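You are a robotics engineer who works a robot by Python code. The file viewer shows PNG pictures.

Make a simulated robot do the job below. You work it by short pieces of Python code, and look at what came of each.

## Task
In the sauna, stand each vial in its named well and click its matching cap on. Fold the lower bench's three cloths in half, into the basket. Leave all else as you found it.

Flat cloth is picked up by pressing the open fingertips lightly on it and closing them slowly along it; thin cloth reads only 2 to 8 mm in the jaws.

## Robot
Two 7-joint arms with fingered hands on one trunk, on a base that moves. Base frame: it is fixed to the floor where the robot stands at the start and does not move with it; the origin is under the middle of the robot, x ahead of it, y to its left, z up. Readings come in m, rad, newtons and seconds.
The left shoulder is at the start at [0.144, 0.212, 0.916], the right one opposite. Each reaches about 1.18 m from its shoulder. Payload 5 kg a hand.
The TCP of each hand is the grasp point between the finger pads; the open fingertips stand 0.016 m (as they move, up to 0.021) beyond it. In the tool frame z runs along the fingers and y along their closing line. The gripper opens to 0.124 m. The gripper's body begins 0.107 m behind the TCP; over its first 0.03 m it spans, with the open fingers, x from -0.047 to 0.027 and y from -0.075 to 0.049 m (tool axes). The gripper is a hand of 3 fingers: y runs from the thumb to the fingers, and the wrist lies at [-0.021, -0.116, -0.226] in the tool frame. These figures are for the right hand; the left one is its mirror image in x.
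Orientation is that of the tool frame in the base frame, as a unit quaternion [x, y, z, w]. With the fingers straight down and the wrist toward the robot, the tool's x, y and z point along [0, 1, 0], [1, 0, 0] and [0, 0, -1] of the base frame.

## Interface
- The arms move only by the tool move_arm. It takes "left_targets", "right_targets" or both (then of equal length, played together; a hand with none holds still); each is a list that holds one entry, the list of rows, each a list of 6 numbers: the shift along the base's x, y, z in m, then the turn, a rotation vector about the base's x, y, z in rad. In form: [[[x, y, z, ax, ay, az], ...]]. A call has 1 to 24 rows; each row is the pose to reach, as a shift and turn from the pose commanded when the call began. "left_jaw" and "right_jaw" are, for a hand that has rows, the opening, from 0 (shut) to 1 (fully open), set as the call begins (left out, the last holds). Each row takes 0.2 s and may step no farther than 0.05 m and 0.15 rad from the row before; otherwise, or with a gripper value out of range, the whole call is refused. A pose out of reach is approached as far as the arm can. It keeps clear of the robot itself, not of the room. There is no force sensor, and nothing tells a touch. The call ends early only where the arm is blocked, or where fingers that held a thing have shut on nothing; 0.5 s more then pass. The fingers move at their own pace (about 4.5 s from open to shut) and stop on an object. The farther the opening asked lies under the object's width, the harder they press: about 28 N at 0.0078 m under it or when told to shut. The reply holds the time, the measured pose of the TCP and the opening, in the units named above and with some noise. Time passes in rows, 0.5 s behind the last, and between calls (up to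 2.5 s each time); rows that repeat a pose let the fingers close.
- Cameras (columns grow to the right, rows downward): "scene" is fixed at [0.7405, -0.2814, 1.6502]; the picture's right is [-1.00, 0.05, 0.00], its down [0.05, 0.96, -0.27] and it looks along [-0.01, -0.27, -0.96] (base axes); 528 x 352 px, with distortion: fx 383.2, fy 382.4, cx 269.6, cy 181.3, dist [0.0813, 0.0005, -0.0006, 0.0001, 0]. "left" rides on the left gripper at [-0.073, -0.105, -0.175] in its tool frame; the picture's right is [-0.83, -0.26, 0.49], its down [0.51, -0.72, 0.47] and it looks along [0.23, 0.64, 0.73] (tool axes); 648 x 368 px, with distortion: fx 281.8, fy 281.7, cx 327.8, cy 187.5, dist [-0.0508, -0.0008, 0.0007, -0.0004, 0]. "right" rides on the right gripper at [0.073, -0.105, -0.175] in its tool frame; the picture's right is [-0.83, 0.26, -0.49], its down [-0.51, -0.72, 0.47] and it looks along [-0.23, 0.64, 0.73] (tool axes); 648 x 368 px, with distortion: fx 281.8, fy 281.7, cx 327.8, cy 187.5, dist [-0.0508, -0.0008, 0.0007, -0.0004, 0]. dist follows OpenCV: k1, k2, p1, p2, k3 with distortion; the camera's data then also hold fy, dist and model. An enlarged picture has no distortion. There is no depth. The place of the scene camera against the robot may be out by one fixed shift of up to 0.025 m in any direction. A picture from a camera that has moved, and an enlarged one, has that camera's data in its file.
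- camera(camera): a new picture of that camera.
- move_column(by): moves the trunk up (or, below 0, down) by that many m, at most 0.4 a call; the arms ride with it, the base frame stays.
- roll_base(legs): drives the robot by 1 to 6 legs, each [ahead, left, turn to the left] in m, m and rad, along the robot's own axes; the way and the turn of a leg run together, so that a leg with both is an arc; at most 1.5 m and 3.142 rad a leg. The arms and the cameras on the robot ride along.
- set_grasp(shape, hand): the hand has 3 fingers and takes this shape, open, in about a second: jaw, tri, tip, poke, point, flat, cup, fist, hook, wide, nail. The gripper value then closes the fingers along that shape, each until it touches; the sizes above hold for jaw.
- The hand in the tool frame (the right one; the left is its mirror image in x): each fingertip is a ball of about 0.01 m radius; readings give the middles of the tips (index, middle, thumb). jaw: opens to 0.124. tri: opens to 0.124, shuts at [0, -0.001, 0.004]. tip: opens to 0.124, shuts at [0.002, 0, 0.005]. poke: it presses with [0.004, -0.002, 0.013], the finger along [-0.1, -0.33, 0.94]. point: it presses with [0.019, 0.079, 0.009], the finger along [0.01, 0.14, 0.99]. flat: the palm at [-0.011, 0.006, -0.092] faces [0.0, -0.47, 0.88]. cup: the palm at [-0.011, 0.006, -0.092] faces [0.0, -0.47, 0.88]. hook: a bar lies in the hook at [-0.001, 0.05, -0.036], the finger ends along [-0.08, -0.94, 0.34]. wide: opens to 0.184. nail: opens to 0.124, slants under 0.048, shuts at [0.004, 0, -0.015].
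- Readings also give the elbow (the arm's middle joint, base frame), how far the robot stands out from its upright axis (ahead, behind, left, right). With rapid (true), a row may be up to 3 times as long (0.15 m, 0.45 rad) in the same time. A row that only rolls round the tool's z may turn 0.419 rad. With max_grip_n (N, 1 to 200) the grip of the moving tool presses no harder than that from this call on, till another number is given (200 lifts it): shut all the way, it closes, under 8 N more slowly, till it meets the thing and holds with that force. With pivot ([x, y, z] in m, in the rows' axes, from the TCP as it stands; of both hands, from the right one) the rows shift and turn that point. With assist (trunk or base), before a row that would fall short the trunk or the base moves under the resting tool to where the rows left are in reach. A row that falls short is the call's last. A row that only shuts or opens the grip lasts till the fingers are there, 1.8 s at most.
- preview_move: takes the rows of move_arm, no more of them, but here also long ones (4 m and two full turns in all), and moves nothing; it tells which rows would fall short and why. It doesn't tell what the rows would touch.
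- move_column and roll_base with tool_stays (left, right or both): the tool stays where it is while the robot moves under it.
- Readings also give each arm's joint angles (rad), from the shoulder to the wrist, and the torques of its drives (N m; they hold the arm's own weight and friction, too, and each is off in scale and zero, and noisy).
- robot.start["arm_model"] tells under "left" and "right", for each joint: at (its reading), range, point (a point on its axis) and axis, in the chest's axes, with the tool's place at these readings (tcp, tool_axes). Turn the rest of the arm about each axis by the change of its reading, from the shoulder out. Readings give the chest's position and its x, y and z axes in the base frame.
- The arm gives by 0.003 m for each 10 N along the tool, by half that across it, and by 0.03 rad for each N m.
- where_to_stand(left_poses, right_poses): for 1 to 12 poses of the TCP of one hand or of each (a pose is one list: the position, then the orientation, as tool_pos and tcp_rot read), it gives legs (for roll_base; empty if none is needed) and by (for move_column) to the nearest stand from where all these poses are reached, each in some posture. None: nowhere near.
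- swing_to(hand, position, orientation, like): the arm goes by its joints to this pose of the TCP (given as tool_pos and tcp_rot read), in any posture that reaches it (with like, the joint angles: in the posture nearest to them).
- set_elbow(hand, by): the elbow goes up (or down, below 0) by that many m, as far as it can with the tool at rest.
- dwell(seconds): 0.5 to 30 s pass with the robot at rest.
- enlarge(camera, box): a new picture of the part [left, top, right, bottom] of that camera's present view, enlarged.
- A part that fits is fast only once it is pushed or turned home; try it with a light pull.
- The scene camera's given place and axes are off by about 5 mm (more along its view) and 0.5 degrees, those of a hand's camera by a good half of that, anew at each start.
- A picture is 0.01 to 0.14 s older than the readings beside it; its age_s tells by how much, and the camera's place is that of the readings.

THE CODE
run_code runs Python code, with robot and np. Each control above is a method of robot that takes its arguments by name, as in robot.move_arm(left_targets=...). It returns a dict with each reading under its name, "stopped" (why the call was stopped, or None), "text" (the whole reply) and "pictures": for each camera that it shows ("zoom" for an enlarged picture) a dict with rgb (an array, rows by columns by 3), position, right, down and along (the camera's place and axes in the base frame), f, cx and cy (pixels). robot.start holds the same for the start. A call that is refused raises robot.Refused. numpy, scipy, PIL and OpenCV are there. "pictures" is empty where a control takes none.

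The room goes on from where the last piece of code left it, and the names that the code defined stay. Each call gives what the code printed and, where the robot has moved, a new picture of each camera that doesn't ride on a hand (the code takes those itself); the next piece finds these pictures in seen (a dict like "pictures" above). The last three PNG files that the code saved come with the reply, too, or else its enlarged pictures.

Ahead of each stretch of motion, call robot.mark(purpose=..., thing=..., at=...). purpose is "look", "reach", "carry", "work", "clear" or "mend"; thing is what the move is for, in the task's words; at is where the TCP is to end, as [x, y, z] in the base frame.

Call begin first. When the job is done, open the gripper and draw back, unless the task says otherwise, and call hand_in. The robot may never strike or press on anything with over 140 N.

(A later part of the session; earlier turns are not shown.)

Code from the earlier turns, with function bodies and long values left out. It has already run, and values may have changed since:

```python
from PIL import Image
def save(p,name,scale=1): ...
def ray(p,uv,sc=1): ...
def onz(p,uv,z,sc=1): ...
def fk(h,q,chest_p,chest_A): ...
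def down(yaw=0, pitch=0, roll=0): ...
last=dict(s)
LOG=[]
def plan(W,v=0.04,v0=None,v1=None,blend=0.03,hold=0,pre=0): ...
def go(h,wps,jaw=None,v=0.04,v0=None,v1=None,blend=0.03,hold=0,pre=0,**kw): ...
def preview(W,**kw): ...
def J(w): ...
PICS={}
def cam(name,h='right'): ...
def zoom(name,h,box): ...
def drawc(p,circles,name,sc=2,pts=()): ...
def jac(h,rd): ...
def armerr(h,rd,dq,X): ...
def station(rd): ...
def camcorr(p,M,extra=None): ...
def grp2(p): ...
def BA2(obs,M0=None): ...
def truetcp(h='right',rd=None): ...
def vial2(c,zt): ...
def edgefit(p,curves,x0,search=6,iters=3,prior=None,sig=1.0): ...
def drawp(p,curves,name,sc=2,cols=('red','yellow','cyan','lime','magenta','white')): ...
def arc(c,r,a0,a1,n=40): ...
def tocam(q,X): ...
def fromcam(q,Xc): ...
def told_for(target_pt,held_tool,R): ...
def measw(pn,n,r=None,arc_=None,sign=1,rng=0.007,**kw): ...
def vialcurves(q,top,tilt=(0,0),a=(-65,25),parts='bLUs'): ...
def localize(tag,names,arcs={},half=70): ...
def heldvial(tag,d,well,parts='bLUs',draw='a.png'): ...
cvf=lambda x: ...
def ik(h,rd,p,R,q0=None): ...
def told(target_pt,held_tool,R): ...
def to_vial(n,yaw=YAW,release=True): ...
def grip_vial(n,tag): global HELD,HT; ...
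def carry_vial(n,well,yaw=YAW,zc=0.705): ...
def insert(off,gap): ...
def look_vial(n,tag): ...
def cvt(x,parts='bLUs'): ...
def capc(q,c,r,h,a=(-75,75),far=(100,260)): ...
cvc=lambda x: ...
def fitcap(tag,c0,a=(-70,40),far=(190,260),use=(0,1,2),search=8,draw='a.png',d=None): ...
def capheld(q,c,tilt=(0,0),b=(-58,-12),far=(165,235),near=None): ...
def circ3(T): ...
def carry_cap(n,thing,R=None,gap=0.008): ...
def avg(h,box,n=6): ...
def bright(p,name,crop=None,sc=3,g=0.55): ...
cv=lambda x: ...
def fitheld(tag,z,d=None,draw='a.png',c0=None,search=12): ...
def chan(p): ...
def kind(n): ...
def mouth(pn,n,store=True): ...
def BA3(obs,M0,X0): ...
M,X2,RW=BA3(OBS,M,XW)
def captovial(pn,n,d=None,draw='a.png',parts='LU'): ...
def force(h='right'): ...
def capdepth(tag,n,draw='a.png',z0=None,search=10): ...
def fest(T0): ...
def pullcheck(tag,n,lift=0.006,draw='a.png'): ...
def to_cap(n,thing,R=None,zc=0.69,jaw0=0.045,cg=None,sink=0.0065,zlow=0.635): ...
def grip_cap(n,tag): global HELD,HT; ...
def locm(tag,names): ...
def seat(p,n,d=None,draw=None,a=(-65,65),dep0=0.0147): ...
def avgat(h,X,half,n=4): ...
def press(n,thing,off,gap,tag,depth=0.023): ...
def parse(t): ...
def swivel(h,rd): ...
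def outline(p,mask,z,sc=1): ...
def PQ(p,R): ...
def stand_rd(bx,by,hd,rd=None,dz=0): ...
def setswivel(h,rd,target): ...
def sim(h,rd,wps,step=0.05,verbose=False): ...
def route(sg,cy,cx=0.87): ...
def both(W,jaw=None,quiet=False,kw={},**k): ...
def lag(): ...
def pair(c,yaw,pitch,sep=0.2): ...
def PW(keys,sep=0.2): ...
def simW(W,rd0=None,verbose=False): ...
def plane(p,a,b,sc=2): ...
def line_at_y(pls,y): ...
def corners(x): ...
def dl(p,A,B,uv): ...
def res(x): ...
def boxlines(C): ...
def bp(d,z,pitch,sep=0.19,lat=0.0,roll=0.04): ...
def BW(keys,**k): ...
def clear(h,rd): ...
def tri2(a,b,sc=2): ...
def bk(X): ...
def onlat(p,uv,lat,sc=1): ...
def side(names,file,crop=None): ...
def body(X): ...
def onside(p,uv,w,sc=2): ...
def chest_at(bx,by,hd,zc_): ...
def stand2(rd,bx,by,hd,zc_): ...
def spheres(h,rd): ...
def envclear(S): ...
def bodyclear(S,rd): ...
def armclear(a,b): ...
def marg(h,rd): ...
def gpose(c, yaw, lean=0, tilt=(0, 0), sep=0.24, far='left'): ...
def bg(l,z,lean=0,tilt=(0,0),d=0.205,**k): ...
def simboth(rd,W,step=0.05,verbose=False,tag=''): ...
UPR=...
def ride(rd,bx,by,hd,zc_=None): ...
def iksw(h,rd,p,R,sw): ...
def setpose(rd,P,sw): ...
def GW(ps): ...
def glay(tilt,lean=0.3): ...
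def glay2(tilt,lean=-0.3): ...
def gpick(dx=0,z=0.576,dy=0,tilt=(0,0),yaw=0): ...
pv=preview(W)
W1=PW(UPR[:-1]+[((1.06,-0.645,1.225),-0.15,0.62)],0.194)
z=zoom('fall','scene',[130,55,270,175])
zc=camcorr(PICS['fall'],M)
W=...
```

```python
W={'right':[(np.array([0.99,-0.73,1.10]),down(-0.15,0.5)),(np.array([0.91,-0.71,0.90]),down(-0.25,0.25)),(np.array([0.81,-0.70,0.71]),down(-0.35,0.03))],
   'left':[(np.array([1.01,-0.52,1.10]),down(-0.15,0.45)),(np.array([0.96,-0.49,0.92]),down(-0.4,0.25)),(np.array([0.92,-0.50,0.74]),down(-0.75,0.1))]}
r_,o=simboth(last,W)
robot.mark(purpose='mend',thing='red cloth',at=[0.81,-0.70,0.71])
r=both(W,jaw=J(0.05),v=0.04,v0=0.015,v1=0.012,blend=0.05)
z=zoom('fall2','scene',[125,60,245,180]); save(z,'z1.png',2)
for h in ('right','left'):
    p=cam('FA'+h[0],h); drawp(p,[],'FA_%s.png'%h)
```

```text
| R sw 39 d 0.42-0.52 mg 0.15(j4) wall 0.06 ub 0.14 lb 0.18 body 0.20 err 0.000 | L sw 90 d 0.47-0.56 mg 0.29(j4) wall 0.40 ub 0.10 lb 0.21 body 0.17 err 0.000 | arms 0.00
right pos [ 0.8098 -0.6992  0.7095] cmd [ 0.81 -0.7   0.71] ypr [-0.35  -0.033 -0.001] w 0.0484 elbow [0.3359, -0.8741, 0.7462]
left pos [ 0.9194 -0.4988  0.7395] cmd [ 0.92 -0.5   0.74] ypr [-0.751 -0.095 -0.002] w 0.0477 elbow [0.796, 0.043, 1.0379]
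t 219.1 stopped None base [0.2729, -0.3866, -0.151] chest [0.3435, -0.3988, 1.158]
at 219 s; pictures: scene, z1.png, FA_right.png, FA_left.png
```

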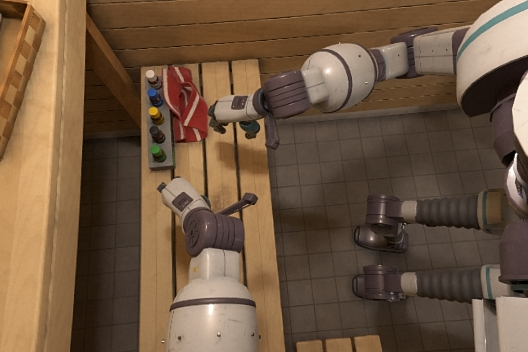

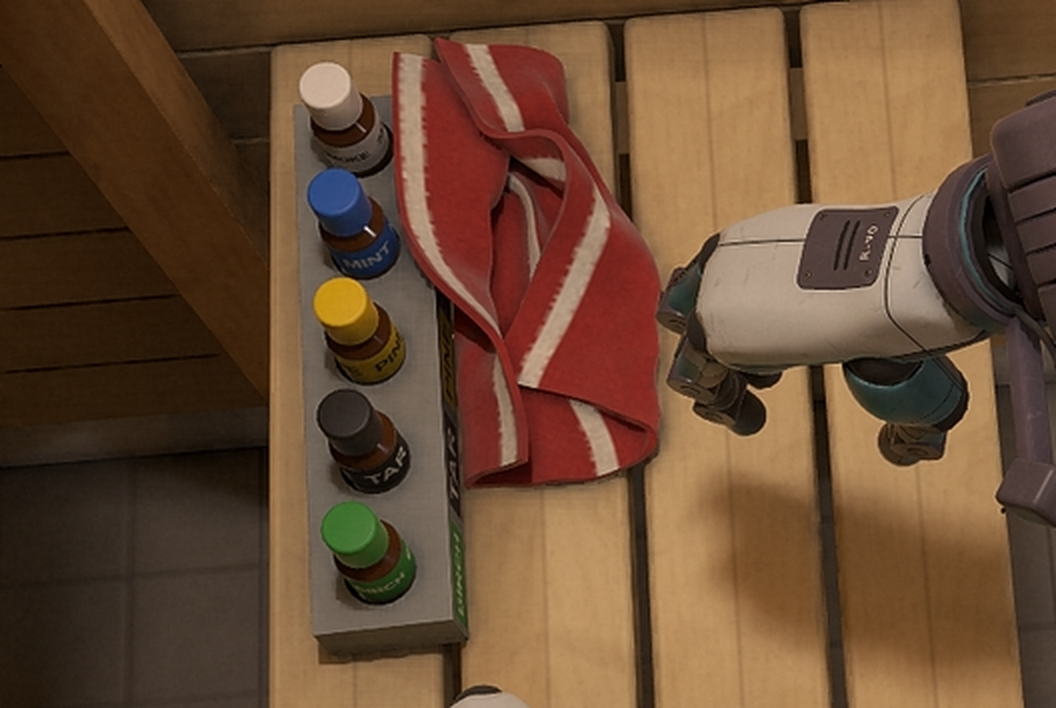

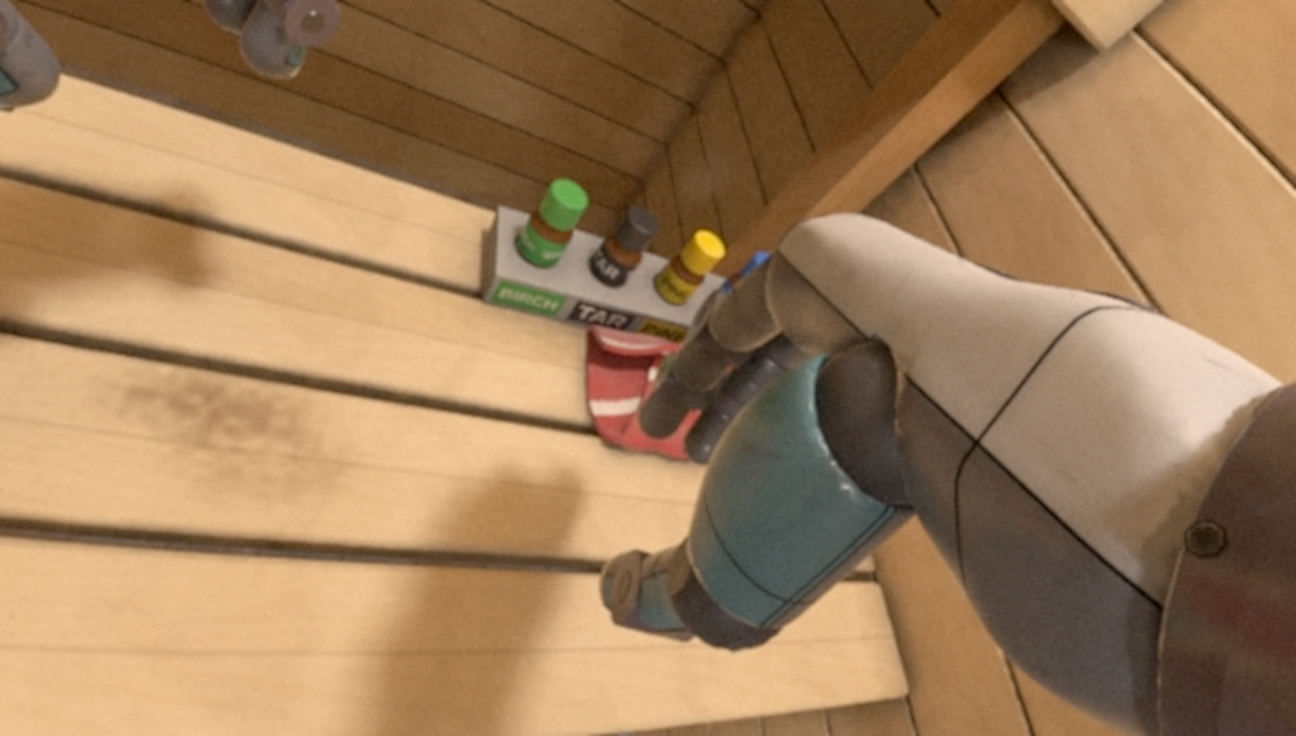

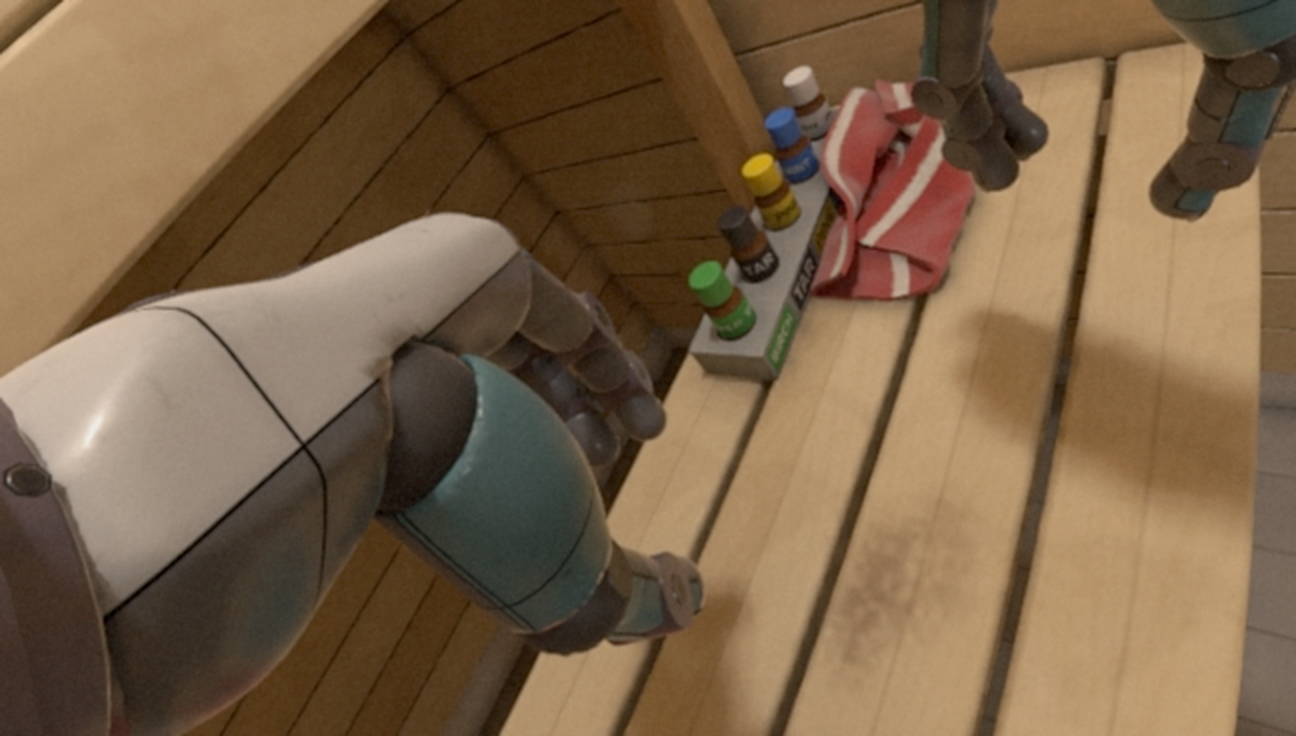

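```python
z=zoom('fall3','scene',[145,62,235,150]); drawp(z,[],'z1.png')
z=zoom('fall4','left',[380,30,510,160]); drawp(z,[],'z2.png')
def crop(n,box,s=5):
    a=(255*(np.asarray(PICS[n]['rgb'])/255.)**0.6).astype(np.uint8); return np.asarray(Image.fromarray(a).crop(box).resize(((box[2]-box[0])*s,(box[3]-box[1])*s),Image.LANCZOS))
rowsL=[crop(n,(515,75,625,175),3) for n in ('EDl','EEl','EFl','pre_lay_left')]; rowsL2=[crop(n,(515,75,625,175),3) for n in ('RCl','RDl','lay0_left','lay1_left')]
rowsR=[crop(n,(30,75,140,175),3) for n in ('EDr','EEr','EFr','pre_lay_right')]; rowsR2=[crop(n,(30,75,140,175),3) for n in ('RCr','RDr','lay0_right','lay1_right')]
Image.fromarray(np.vstack([np.hstack(x) for x in (rowsL,rowsL2,rowsR,rowsR2)])).save('z3.png')
for n in ('EDl','EEl','EFl','pre_lay_left','lay0_left','lay1_left','lay2_left','RCl','RDl','REl'):
    rd=PICS[n]['rd']; s=n+' t %.1f'%rd['t']
    for h in ('left','right'):
        f=np.array(rd[h+'_fingertips']); s+=' | %s i-t %.4f m-t %.4f ty %.4f w %.4f'%(h,np.linalg.norm(f[0]-f[2]),np.linalg.norm(f[1]-f[2]),f[2,1],rd[h+'_width'])
    print(s)
```

```text
EDl t 175.4 | left i-t 0.0229 m-t 0.0268 ty -0.0155 w 0.0018 | right i-t 0.0239 m-t 0.0270 ty -0.0164 w 0.0000
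EEl t 177.3 | left i-t 0.0212 m-t 0.0234 ty -0.0137 w 0.0000 | right i-t 0.0222 m-t 0.0250 ty -0.0152 w 0.0000
EFl t 179.4 | left i-t 0.0212 m-t 0.0234 ty -0.0137 w 0.0000 | right i-t 0.0222 m-t 0.0250 ty -0.0152 w 0.0000
pre_lay_left t 184.2 | left i-t 0.0215 m-t 0.0236 ty -0.0127 w 0.0000 | right i-t 0.0227 m-t 0.0245 ty -0.0149 w 0.0000
lay0_left t 188.0 | left i-t 0.0215 m-t 0.0236 ty -0.0127 w 0.0000 | right i-t 0.0146 m-t 0.0217 ty -0.0109 w 0.0000
lay1_left t 191.0 | left i-t 0.0215 m-t 0.0236 ty -0.0127 w 0.0000 | right i-t 0.0146 m-t 0.0217 ty -0.0109 w 0.0000
lay2_left t 195.1 | left i-t 0.0208 m-t 0.0227 ty -0.0133 w 0.0000 | right i-t 0.0146 m-t 0.0211 ty -0.0103 w 0.0000
RCl t 207.8 | left i-t 0.0240 m-t 0.0257 ty -0.0177 w 0.0077 | right i-t 0.0265 m-t 0.0298 ty -0.0226 w 0.0053
RDl t 209.9 | left i-t 0.0196 m-t 0.0228 ty -0.0166 w 0.0000 | right i-t 0.0225 m-t 0.0259 ty -0.0191 w 0.0000
REl t 215.2 | left i-t 0.0155 m-t 0.0193 ty -0.0078 w 0.0000 | right i-t 0.0186 m-t 0.0202 ty -0.0118 w 0.0037
at 219 s; pictures: z1.png, z2.png, z3.png
```

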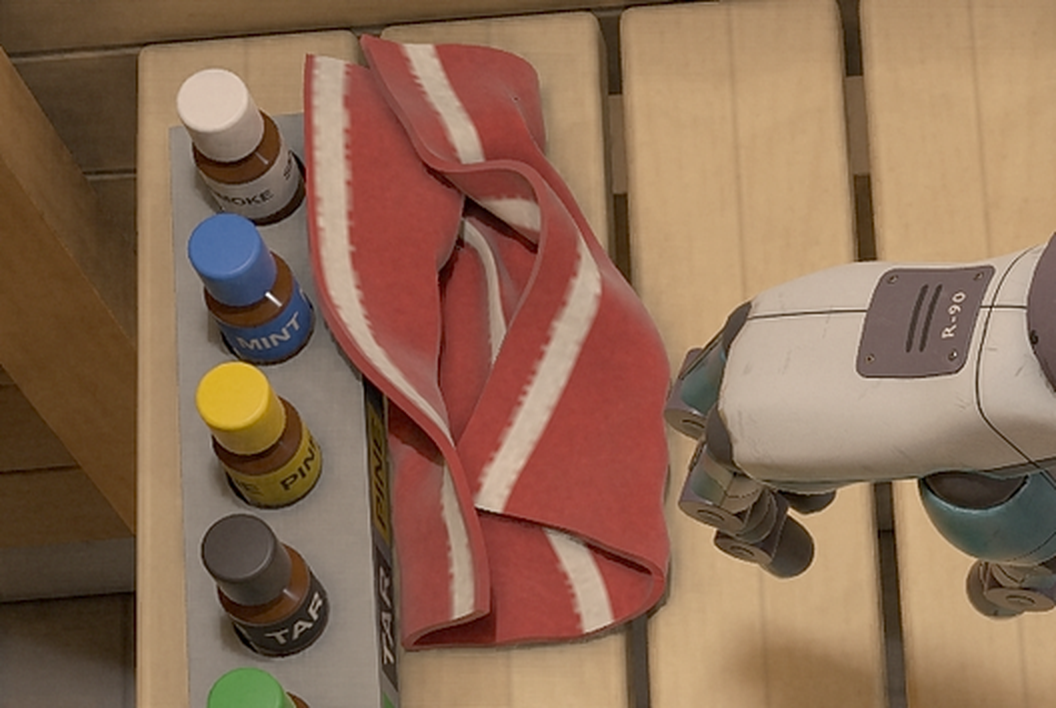

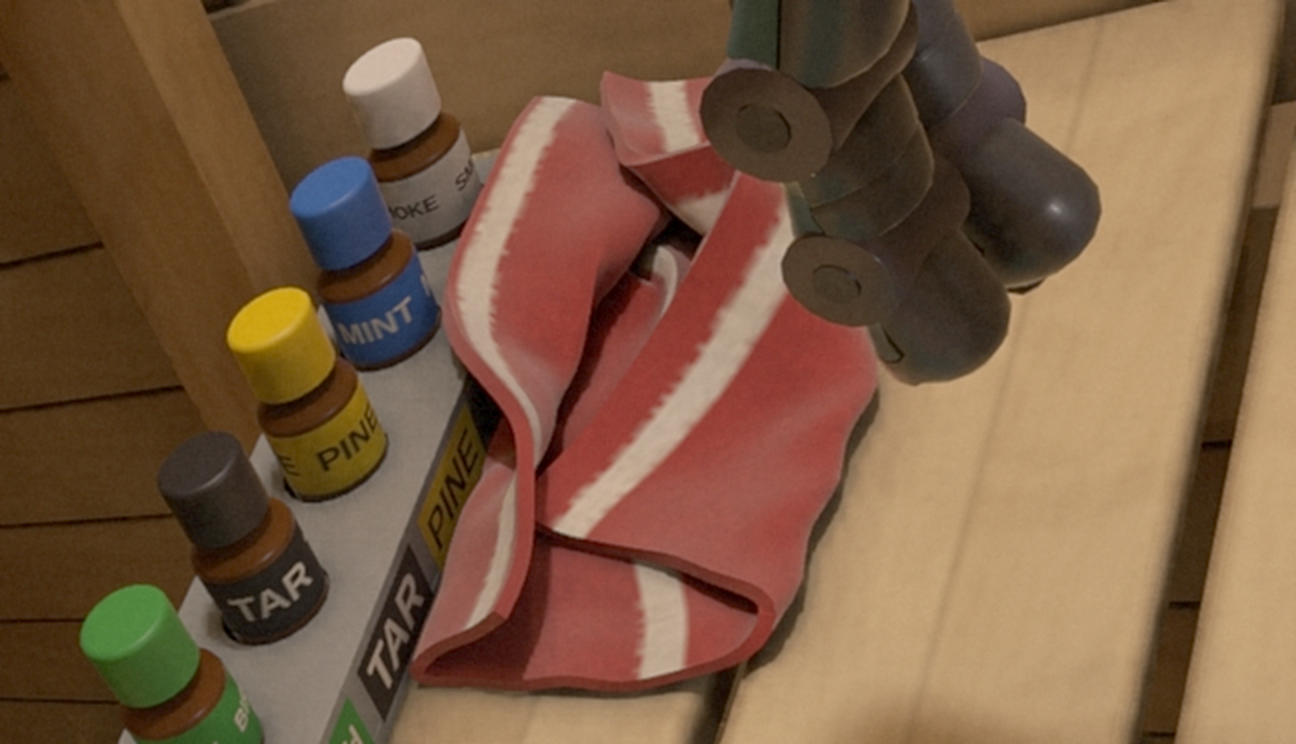

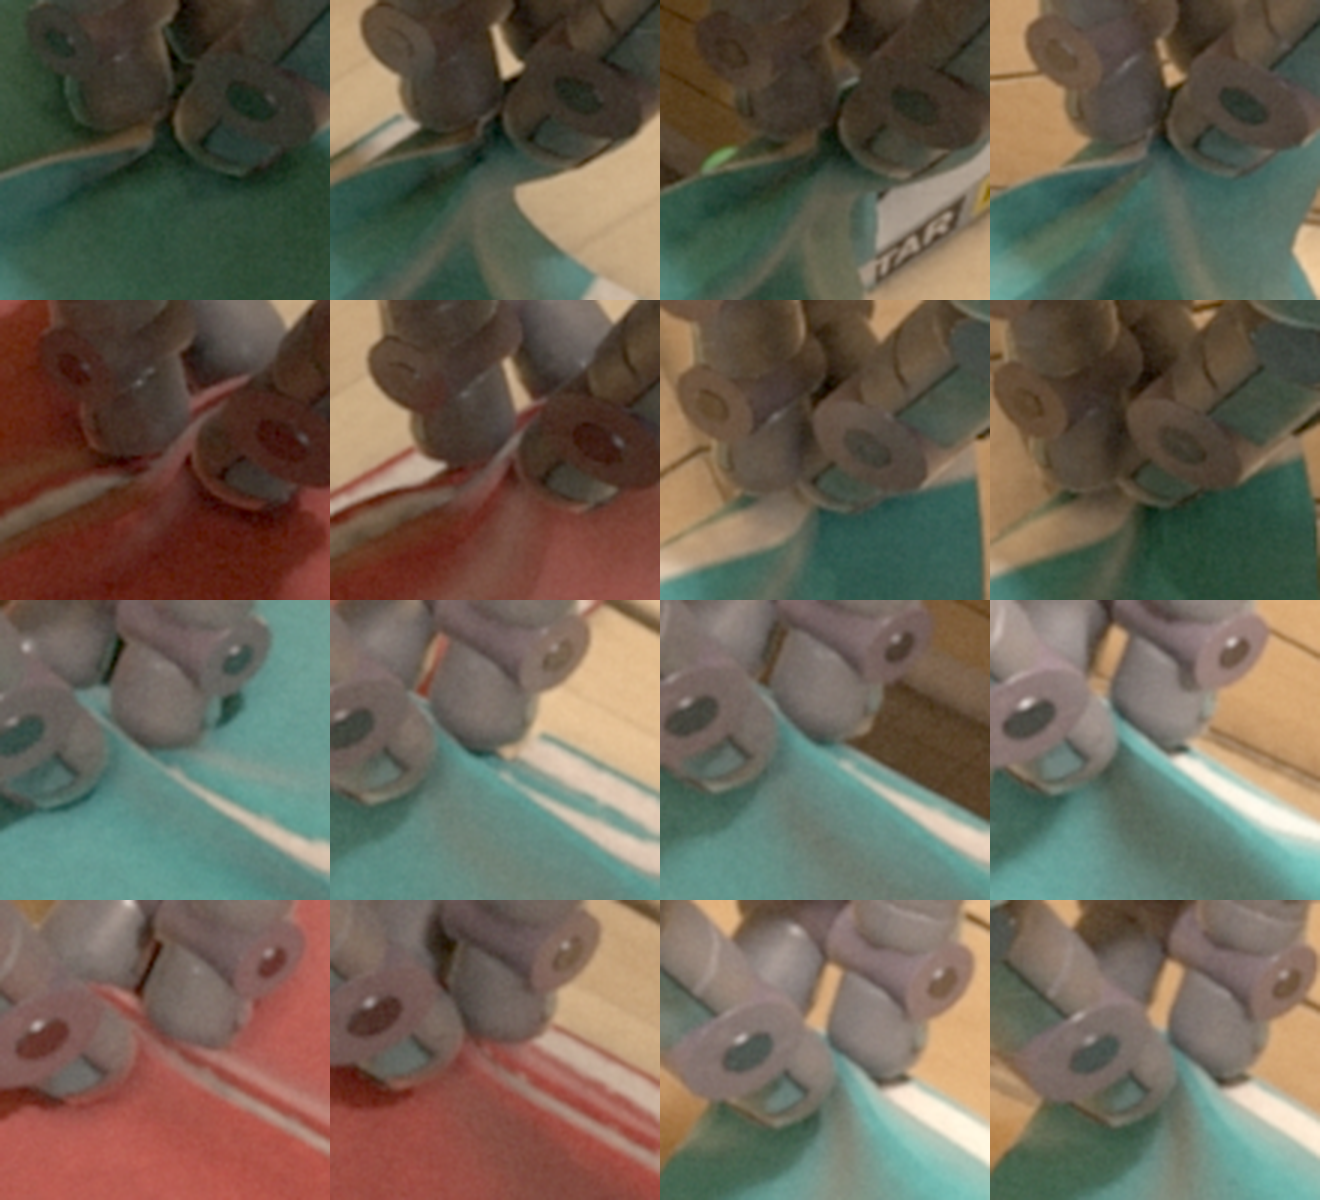

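```python
zs=camcorr(PICS['fall3'],M); zl=PICS['fall4']
for n,a,b in [('cap black',(238,550),(203,464)),('cap yellow',(237,398),(275,320)),('cap blue',(226,246),(330,186)),('C3',(477,510),(538,528)),('stripe end',(490,512),(567,535)),('fold left end',(667,585),(774,608)),('fold inner',(653,575),(755,605)),('C2',(488,613),(503,617)),('far fold',(407,648),(417,683)),('mid stripe end',(597,630),(662,676)),
   ('loop top',(520,165),(735,150)),('hem low bend',(440,166),(632,165)),('C4',(362,36),(606,72)),('C1',(306,54),(535,96)),('far hem bend',(450,440),(520,435))]:
    X,e=tri2((zs,a),(zl,b)); print(n,X.round(3),round(e,4))
# hem between C3 and the loop: epipolar match along the hem line of the left picture
hemL=np.array([[538,528],[536,478],[575,418],[620,352],[660,295],[695,245],[720,205],[738,172]],float)
def match(a,poly):
    best=None
    for i in range(len(poly)-1):
        for t in np.linspace(0,1,20):
            b=poly[i]*(1-t)+poly[i+1]*t; X,e=tri2((zs,a),(zl,b))
            if best is None or e<best[1]: best=(X,e,b)
    return best
for a in [(455,445),(470,410),(490,372),(510,330),(530,280),(545,230)]:
    X,e,b=match(a,hemL); print(a,X.round(3),round(e,4),b.round())
```

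```text
cap black [ 1.039 -0.73   0.658] 0.0061
cap yellow [ 1.042 -0.788  0.658] 0.0072
cap blue [ 1.049 -0.846  0.658] 0.0089
C3 [ 0.976 -0.772  0.588] 0.0113
stripe end [ 0.972 -0.776  0.579] 0.0087
fold left end [ 0.905 -0.741  0.589] 0.0072
fold inner [ 0.911 -0.747  0.584] 0.0086
C2 [ 0.967 -0.726  0.602] 0.008
far fold [ 1.002 -0.726  0.572] 0.0083
mid stripe end [ 0.932 -0.73   0.574] 0.0069
loop top [ 0.959 -0.906  0.603] 0.0096
hem low bend [ 0.988 -0.906  0.605] 0.0106
C4 [ 1.019 -0.966  0.6  ] 0.0083
C1 [ 1.04  -0.957  0.603] 0.0094
far hem bend [ 0.983 -0.792  0.605] 0.0125
(455, 445) [ 0.978 -0.798  0.598] 0.0003 [571. 424.]
(470, 410) [ 0.971 -0.809  0.604] 0.0002 [601. 380.]
(490, 372) [ 0.962 -0.819  0.612] 0.0002 [637. 328.]
(510, 330) [ 0.953 -0.832  0.62 ] 0.0002 [678. 269.]
(530, 280) [ 0.945 -0.847  0.629] 0.0001 [723. 200.]
(545, 230) [ 0.944 -0.868  0.622] 0.0077 [738. 172.]
at 219 s; pictures: none, as the robot has not moved
```

```python
def miss(a,b,sc=2):
    o1,v1=ray(a[0],a[1],sc); o2,v2=ray(b[0],b[1],sc); t=np.linalg.lstsq(np.c_[v1,-v2],o2-o1,rcond=None)[0]; return (o1+t[0]*v1)-(o2+t[1]*v2)
prs=[((238,550),(203,464)),((237,398),(275,320)),((226,246),(330,186)),((667,585),(774,608)),((488,613),(503,617)),((407,648),(417,683)),((362,36),(606,72)),((490,512),(567,535))]
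d=np.mean([miss((zs,a),(zl,b)) for a,b in prs],0); print(d)
zl=dict(zl); zl['position']=np.array(zl['position'])+d
for n,a,b in [('cap black',(238,550),(203,464)),('C3',(477,510),(538,528)),('fold left end',(667,585),(774,608)),('C2',(488,613),(503,617)),('mid stripe end',(597,630),(662,676)),('far fold',(407,648),(417,683)),('far hem bend',(450,440),(520,435)),('C4',(362,36),(606,72))]:
    X,e=tri2((zs,a),(zl,b)); print(n,X.round(3),round(e,4))
for a in [(455,445),(470,410),(490,372),(510,330),(530,280),(545,230)]:
    X,e,b=match(a,hemL); print('hem',a,X.round(3),round(e,4),b.round())
strL=np.array([[567,530],[620,470],[680,400],[730,325],[770,260],[783,225]],float)
for a in [(505,470),(530,400),(560,330),(585,285)]:
    X,e,b=match(a,strL); print('stripe',a,X.round(3),round(e,4),b.round())
for a in [(668,520),(665,440),(672,390),(640,300)]: print('front fold',onz(zs,a,0.573,2).round(3))
farL=np.array([[503,617],[525,560],[527,480],[515,420],[470,365],[447,320],[452,260],[480,195]],float)
for a in [(480,540),(460,470),(420,410),(370,375),(330,320),(310,240)]:
    X,e,b=match(a,farL); print('far hem',a,X.round(3),round(e,4),b.round())
```

```text
[-0.0059 -0.005   0.0009]
cap black [ 1.037 -0.734  0.657] 0.0016
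C3 [ 0.973 -0.775  0.588] 0.0035
fold left end [ 0.901 -0.741  0.593] 0.0004
C2 [ 0.964 -0.73   0.601] 0.0002
mid stripe end [ 0.929 -0.732  0.575] 0.0009
far fold [ 1.001 -0.73   0.57 ] 0.0007
far hem bend [ 0.98  -0.794  0.606] 0.0047
C4 [ 1.015 -0.967  0.602] 0.0008
hem (455, 445) [ 0.98  -0.802  0.589] 0.0002 [552. 453.]
hem (470, 410) [ 0.973 -0.813  0.596] 0.0004 [582. 408.]
hem (490, 372) [ 0.964 -0.823  0.605] 0.0003 [618. 355.]
hem (510, 330) [ 0.955 -0.836  0.612] 0.0001 [656. 301.]
hem (530, 280) [ 0.947 -0.852  0.619] 0.0001 [700. 237.]
hem (545, 230) [ 0.94  -0.868  0.626] 0.0002 [738. 172.]
stripe (505, 470) [ 0.962 -0.794  0.583] 0.0001 [606. 486.]
stripe (530, 400) [ 0.954 -0.822  0.583] 0.0005 [667. 415.]
stripe (560, 330) [ 0.94  -0.844  0.595] 0.0 [732. 322.]
stripe (585, 285) [ 0.928 -0.852  0.614] 0.0 [777. 242.]
front fold [ 0.904 -0.776  0.573]
front fold [ 0.905 -0.808  0.573]
front fold [ 0.902 -0.829  0.573]
front fold [ 0.914 -0.867  0.573]
far hem (480, 540) [ 0.966 -0.756  0.606] 0.0 [526. 531.]
far hem (460, 470) [ 0.967 -0.77   0.634] 0.0 [510. 414.]
far hem (420, 410) [ 0.972 -0.774  0.675] 0.0 [450. 282.]
far hem (370, 375) [ 1.    -0.81   0.632] 0.0 [451. 327.]
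far hem (330, 320) [ 1.021 -0.842  0.613] 0.0 [448. 307.]
far hem (310, 240) [ 1.029 -0.875  0.614] 0.0004 [462. 236.]
at 219 s; pictures: none, as the robot has not moved
```

```python
Rg=down(-0.42,0.0); PG=np.array([0.936,-0.843,0.600])
Wr=[(np.array([0.90,-0.80,0.70]),down(-0.42,0.02)),(PG+[0,0,0.05],Rg),(PG,Rg)]
Wl=[(np.array([0.92,-0.48,0.74]),down(-0.75,0.1))]*3
r_,o=simboth(last,{'right':Wr,'left':Wl},verbose=True); print(fk('right',r_['right_joint angles'],np.array(r_['chest position']),r_['chest axes'])[2][3])
tips=np.array([[0.009,0.035,0.005],[-0.016,0.035,0.005],[0,-0.036,0.003]]); T=PG+Rg.apply(tips); print(T.round(3))
drawc(zs,[(t,0.01,'cyan') for t in T],'z1.png'); drawc(zl,[(t,0.01,'cyan') for t in T],'z2.png')
```

```text
[ 0.88 -0.61  0.72] R [40.2   0.46  0.25  4.    0.09  0.24  0.17  0.21  0.  ] L [90.2   0.52  0.41  4.    0.47  0.14  0.21  0.26  0.  ] 0.11
[ 0.89 -0.63  0.72] R [40.8   0.49  0.34  4.    0.08  0.21  0.17  0.21  0.  ] L [90.3   0.52  0.41  4.    0.47  0.14  0.21  0.26  0.  ] 0.14
[ 0.91 -0.64  0.72] R [41.2   0.53  0.43  4.    0.07  0.19  0.16  0.21  0.  ] L [90.4   0.52  0.4   4.    0.48  0.14  0.21  0.26  0.  ] 0.16
[ 0.92 -0.65  0.71] R [41.7   0.57  0.53  4.    0.07  0.18  0.14  0.21  0.  ] L [90.5   0.52  0.4   4.    0.48  0.14  0.21  0.26  0.  ] 0.17
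[ 0.93 -0.66  0.69] R [42.2   0.6   0.63  4.    0.07  0.19  0.11  0.21  0.  ] L [90.6   0.52  0.4   4.    0.48  0.14  0.21  0.26  0.  ] 0.19
[ 0.93 -0.66  0.67] R [42.3   0.62  0.7   4.    0.08  0.21  0.07  0.21  0.  ] L [90.7   0.51  0.39  4.    0.49  0.14  0.21  0.26  0.  ] 0.2
 | R sw 42 d 0.46-0.62 mg 0.25(j4) wall 0.07 ub 0.18 lb 0.07 body 0.21 err 0.000 | L sw 91 d 0.51-0.52 mg 0.39(j4) wall 0.47 ub 0.14 lb 0.21 body 0.26 err 0.000 | arms 0.11
[ 0.3891 -0.8831  0.7571]
[[ 0.972 -0.849  0.595]
 [ 0.961 -0.872  0.595]
 [ 0.903 -0.828  0.597]]
at 219 s; pictures: z1.png, z2.png
```

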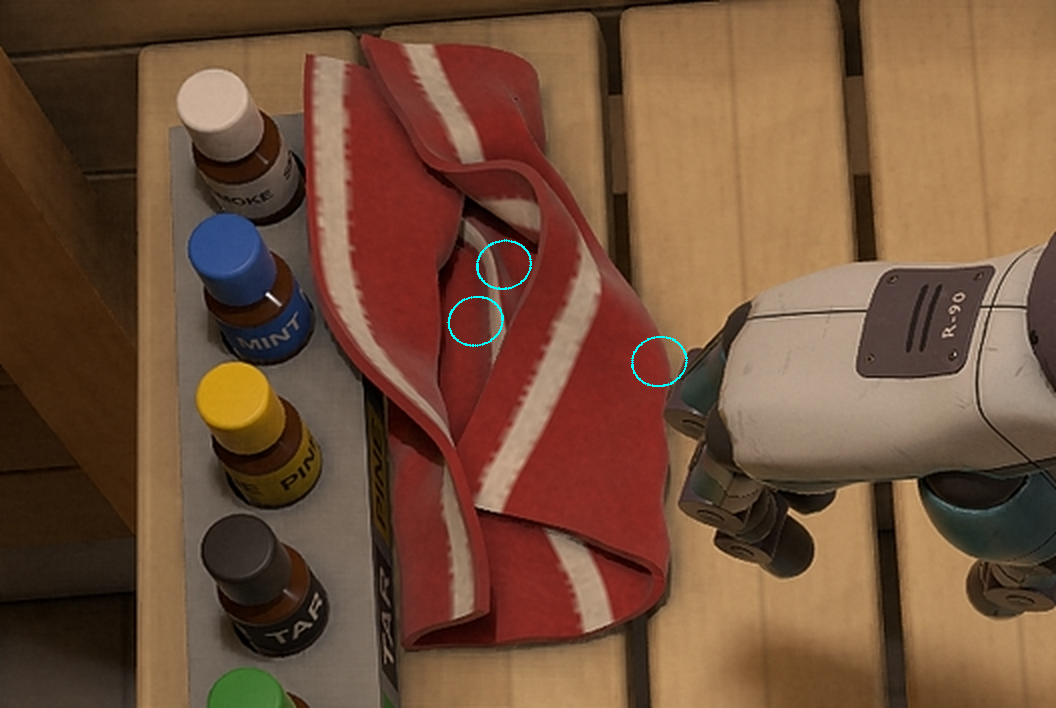

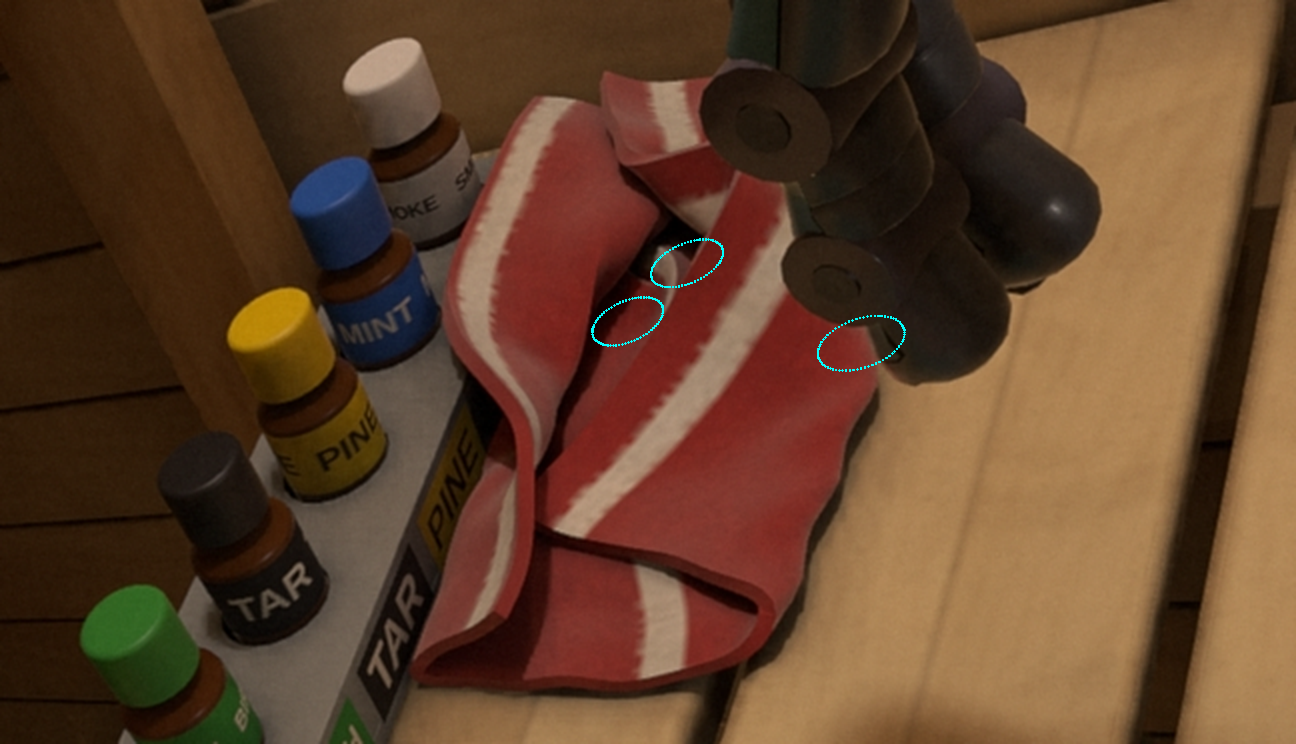

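```python
PG=np.array([0.936,-0.837,0.601])
robot.mark(purpose='mend',thing='red cloth',at=list(map(float,PG)))
r=go('right',[(np.array([0.915,-0.815,0.695]),down(-0.42,0.02)),(PG+[0,0,0.043],Rg)],v=0.03,v0=0.012,v1=0.006,blend=0.03)
z=zoom('FB1','left',[380,20,530,170]); drawp(z,[],'z1.png')
z=zoom('FB2','scene',[145,62,245,150]); drawp(z,[],'z2.png')
z=zoom('FB3','right',[230,170,400,330]); drawp(z,[],'z3.png')
```

```text
right pos [ 0.9355 -0.8367  0.6444] cmd [ 0.936 -0.837  0.644] ypr [-0.418  0.001 -0.002] w 0.0484 elbow [0.3991, -0.891, 0.765]
t 221.3 stopped None base [0.2729, -0.3866, -0.151] chest [0.3434, -0.3988, 1.1585]
at 221 s; pictures: scene, z1.png, z2.png, z3.png
```

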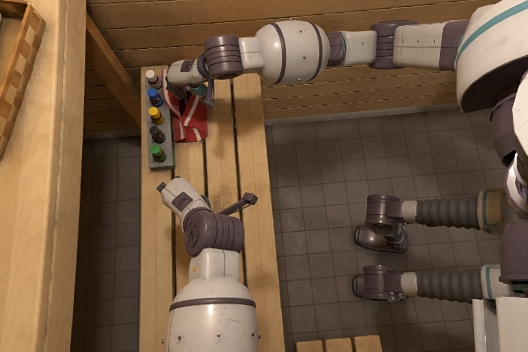

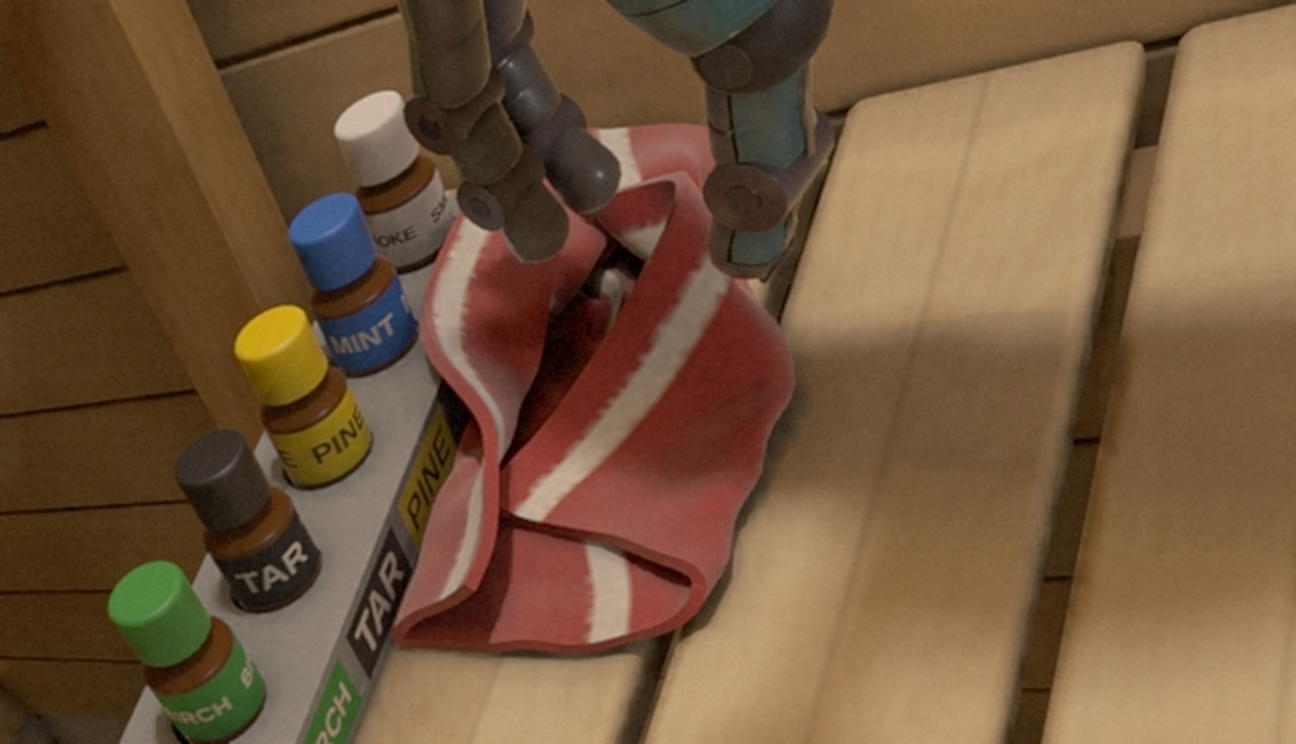

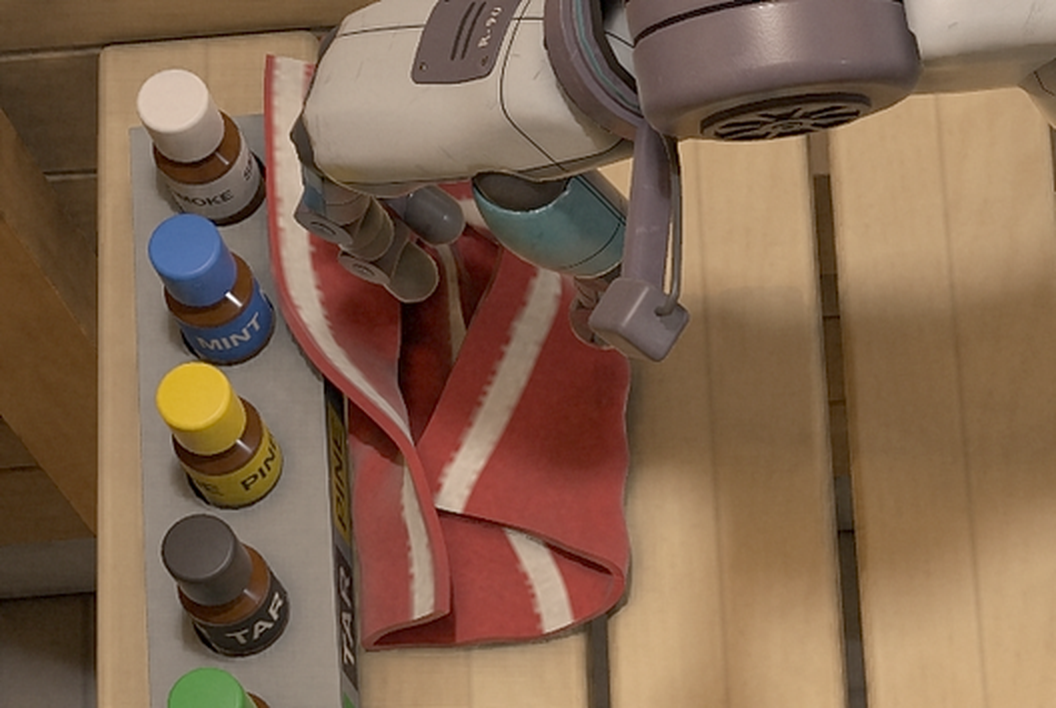

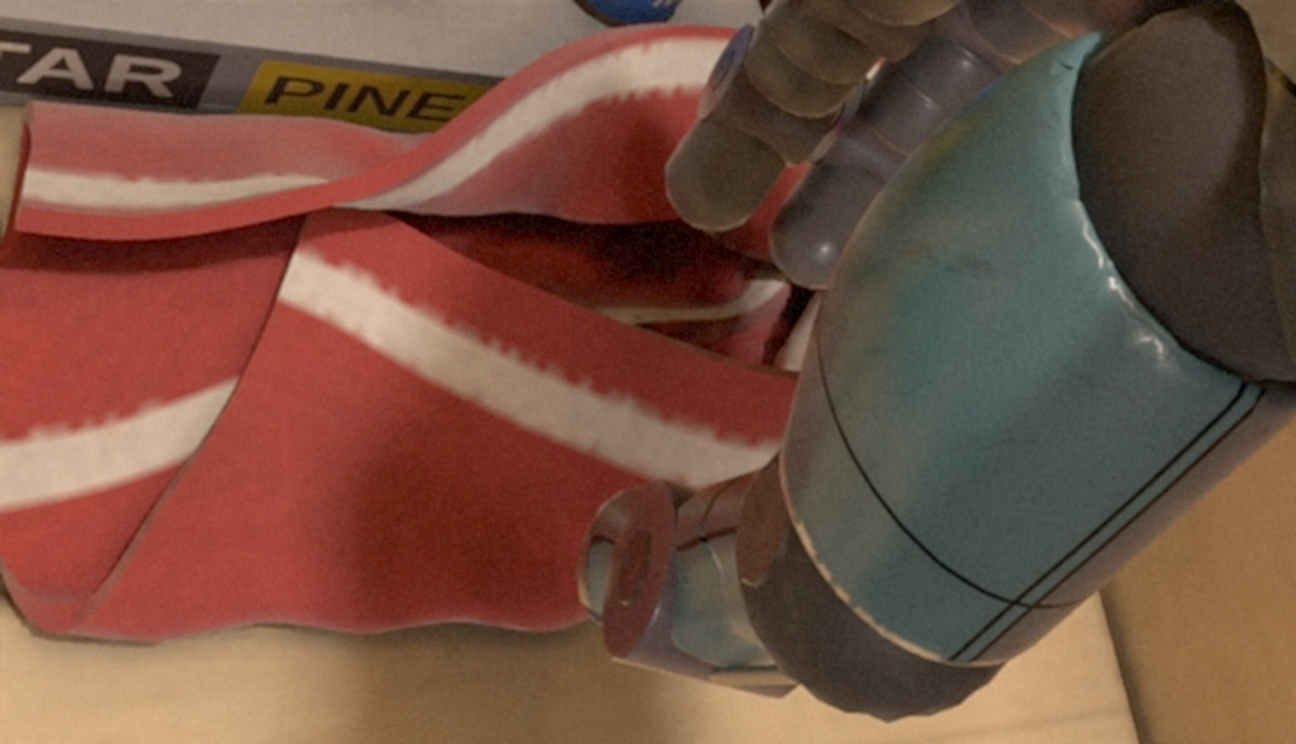

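```python
a,b,c=PICS['FB1'],PICS['FB3'],camcorr(PICS['FB2'],M); b=camcorr(b,M); a=dict(a); a['position']=np.array(a['position'])+d
print('ridge end',tri2((a,(612,274)),(b,(778,284))),tri2((zs,(468,224)),(b,(778,284))))
print('stripe end',tri2((a,(530,518)),(b,(288,275))),tri2((zs,(490,512)),(b,(288,275))))
def match2(pa,uv,pb,poly):
    best=None
    for i in range(len(poly)-1):
        for t in np.linspace(0,1,30):
            q=np.array(poly[i])*(1-t)+np.array(poly[i+1])*t; X,e=tri2((pa,uv),(pb,q))
            if best is None or e<best[1]: best=(X,e,q)
    return best[0].round(3),round(best[1],4),best[2].round()
for uv in [(488,265),(496,310),(497,340)]: print('ridge',match2(zs,uv,b,[(590,315),(680,315),(740,308),(778,284)]))
for uv in [(470,410),(490,372),(510,330),(530,280)]: print('hem',match2(zs,uv,b,[(385,212),(480,262),(580,308),(690,350),(797,373)]))
for uv in [(440,380),(440,300),(450,250)]: print('far flap bulge',match2(zs,uv,b,[(400,212),(500,212),(600,223),(700,225),(770,262)]))
```

```text
ridge end (array([ 0.9814, -0.9034,  0.5763]), np.float64(0.0003414406938254828)) (array([ 0.9768, -0.8953,  0.5863]), np.float64(0.0016495659622217957))
stripe end (array([ 0.973 , -0.7864,  0.5716]), np.float64(0.0007191759177287814)) (array([ 0.9728, -0.7862,  0.5671]), np.float64(0.003850478457973794))
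ridge (array([ 0.971, -0.881,  0.579]), np.float64(0.0001), array([709., 312.]))
ridge (array([ 0.967, -0.86 ,  0.582]), np.float64(0.0003), array([637., 315.]))
ridge (array([ 0.967, -0.85 ,  0.579]), np.float64(0.0006), array([590., 315.]))
hem (array([ 0.975, -0.817,  0.587]), np.float64(0.0002), array([460., 252.]))
hem (array([ 0.966, -0.827,  0.596]), np.float64(0.0002), array([525., 283.]))
hem (array([ 0.957, -0.84 ,  0.604]), np.float64(0.0), array([603., 317.]))
hem (array([ 0.948, -0.855,  0.613]), np.float64(0.0003), array([697., 352.]))
far flap bulge (array([ 0.987, -0.832,  0.583]), np.float64(0.0), array([517., 214.]))
far flap bulge (array([ 0.987, -0.862,  0.588]), np.float64(0.0001), array([652., 224.]))
far flap bulge (array([ 0.982, -0.879,  0.594]), np.float64(0.0002), array([731., 242.]))
at 221 s; pictures: none, as the robot has not moved
```

```python
PG=np.array([0.934,-0.839,0.597])
r=go('right',[(np.array([0.9365,-0.839,0.612]),Rg),(PG,Rg)],v=0.014,v0=0.008,v1=0.005,blend=0.008)
r=go('right',[(PG,Rg)],jaw=0,hold=8,max_grip_n=8)
def pinch():
    for h in ('left','right'):
        f=np.array(last[h+'_fingertips']); print(h,'i-t %.4f m-t %.4f ty %.4f w %.4f'%(np.linalg.norm(f[0]-f[2]),np.linalg.norm(f[1]-f[2]),f[2,1],last[h+'_width']),'lag',force(h))
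pinch()
z=zoom('FC1','left',[400,40,510,150]); drawp(z,[],'z1.png')
z=zoom('FC3','right',[250,180,400,310]); drawp(z,[],'z3.png')
```

```text
right pos [ 0.9332 -0.8382  0.597 ] cmd [ 0.934 -0.839  0.597] ypr [-0.418  0.001 -0.002] w 0.0484 elbow [0.387, -0.8799, 0.7551]
t 222.6 stopped None base [0.2729, -0.3866, -0.151] chest [0.3434, -0.3989, 1.1585]
right pos [ 0.9332 -0.8383  0.5973] cmd [ 0.934 -0.839  0.597] ypr [-0.418  0.001 -0.002] w 0.0 elbow [0.387, -0.8799, 0.7551]
t 227.1 stopped None base [0.2729, -0.3866, -0.151] chest [0.3434, -0.3989, 1.1585]
left i-t 0.0711 m-t 0.0728 ty -0.0359 w 0.0477 lag [-0.0003  0.001   0.0001]
right i-t 0.0152 m-t 0.0220 ty -0.0110 w 0.0000 lag [-0.0008  0.0007  0.0003]
at 227 s; pictures: scene, z1.png, z3.png
```

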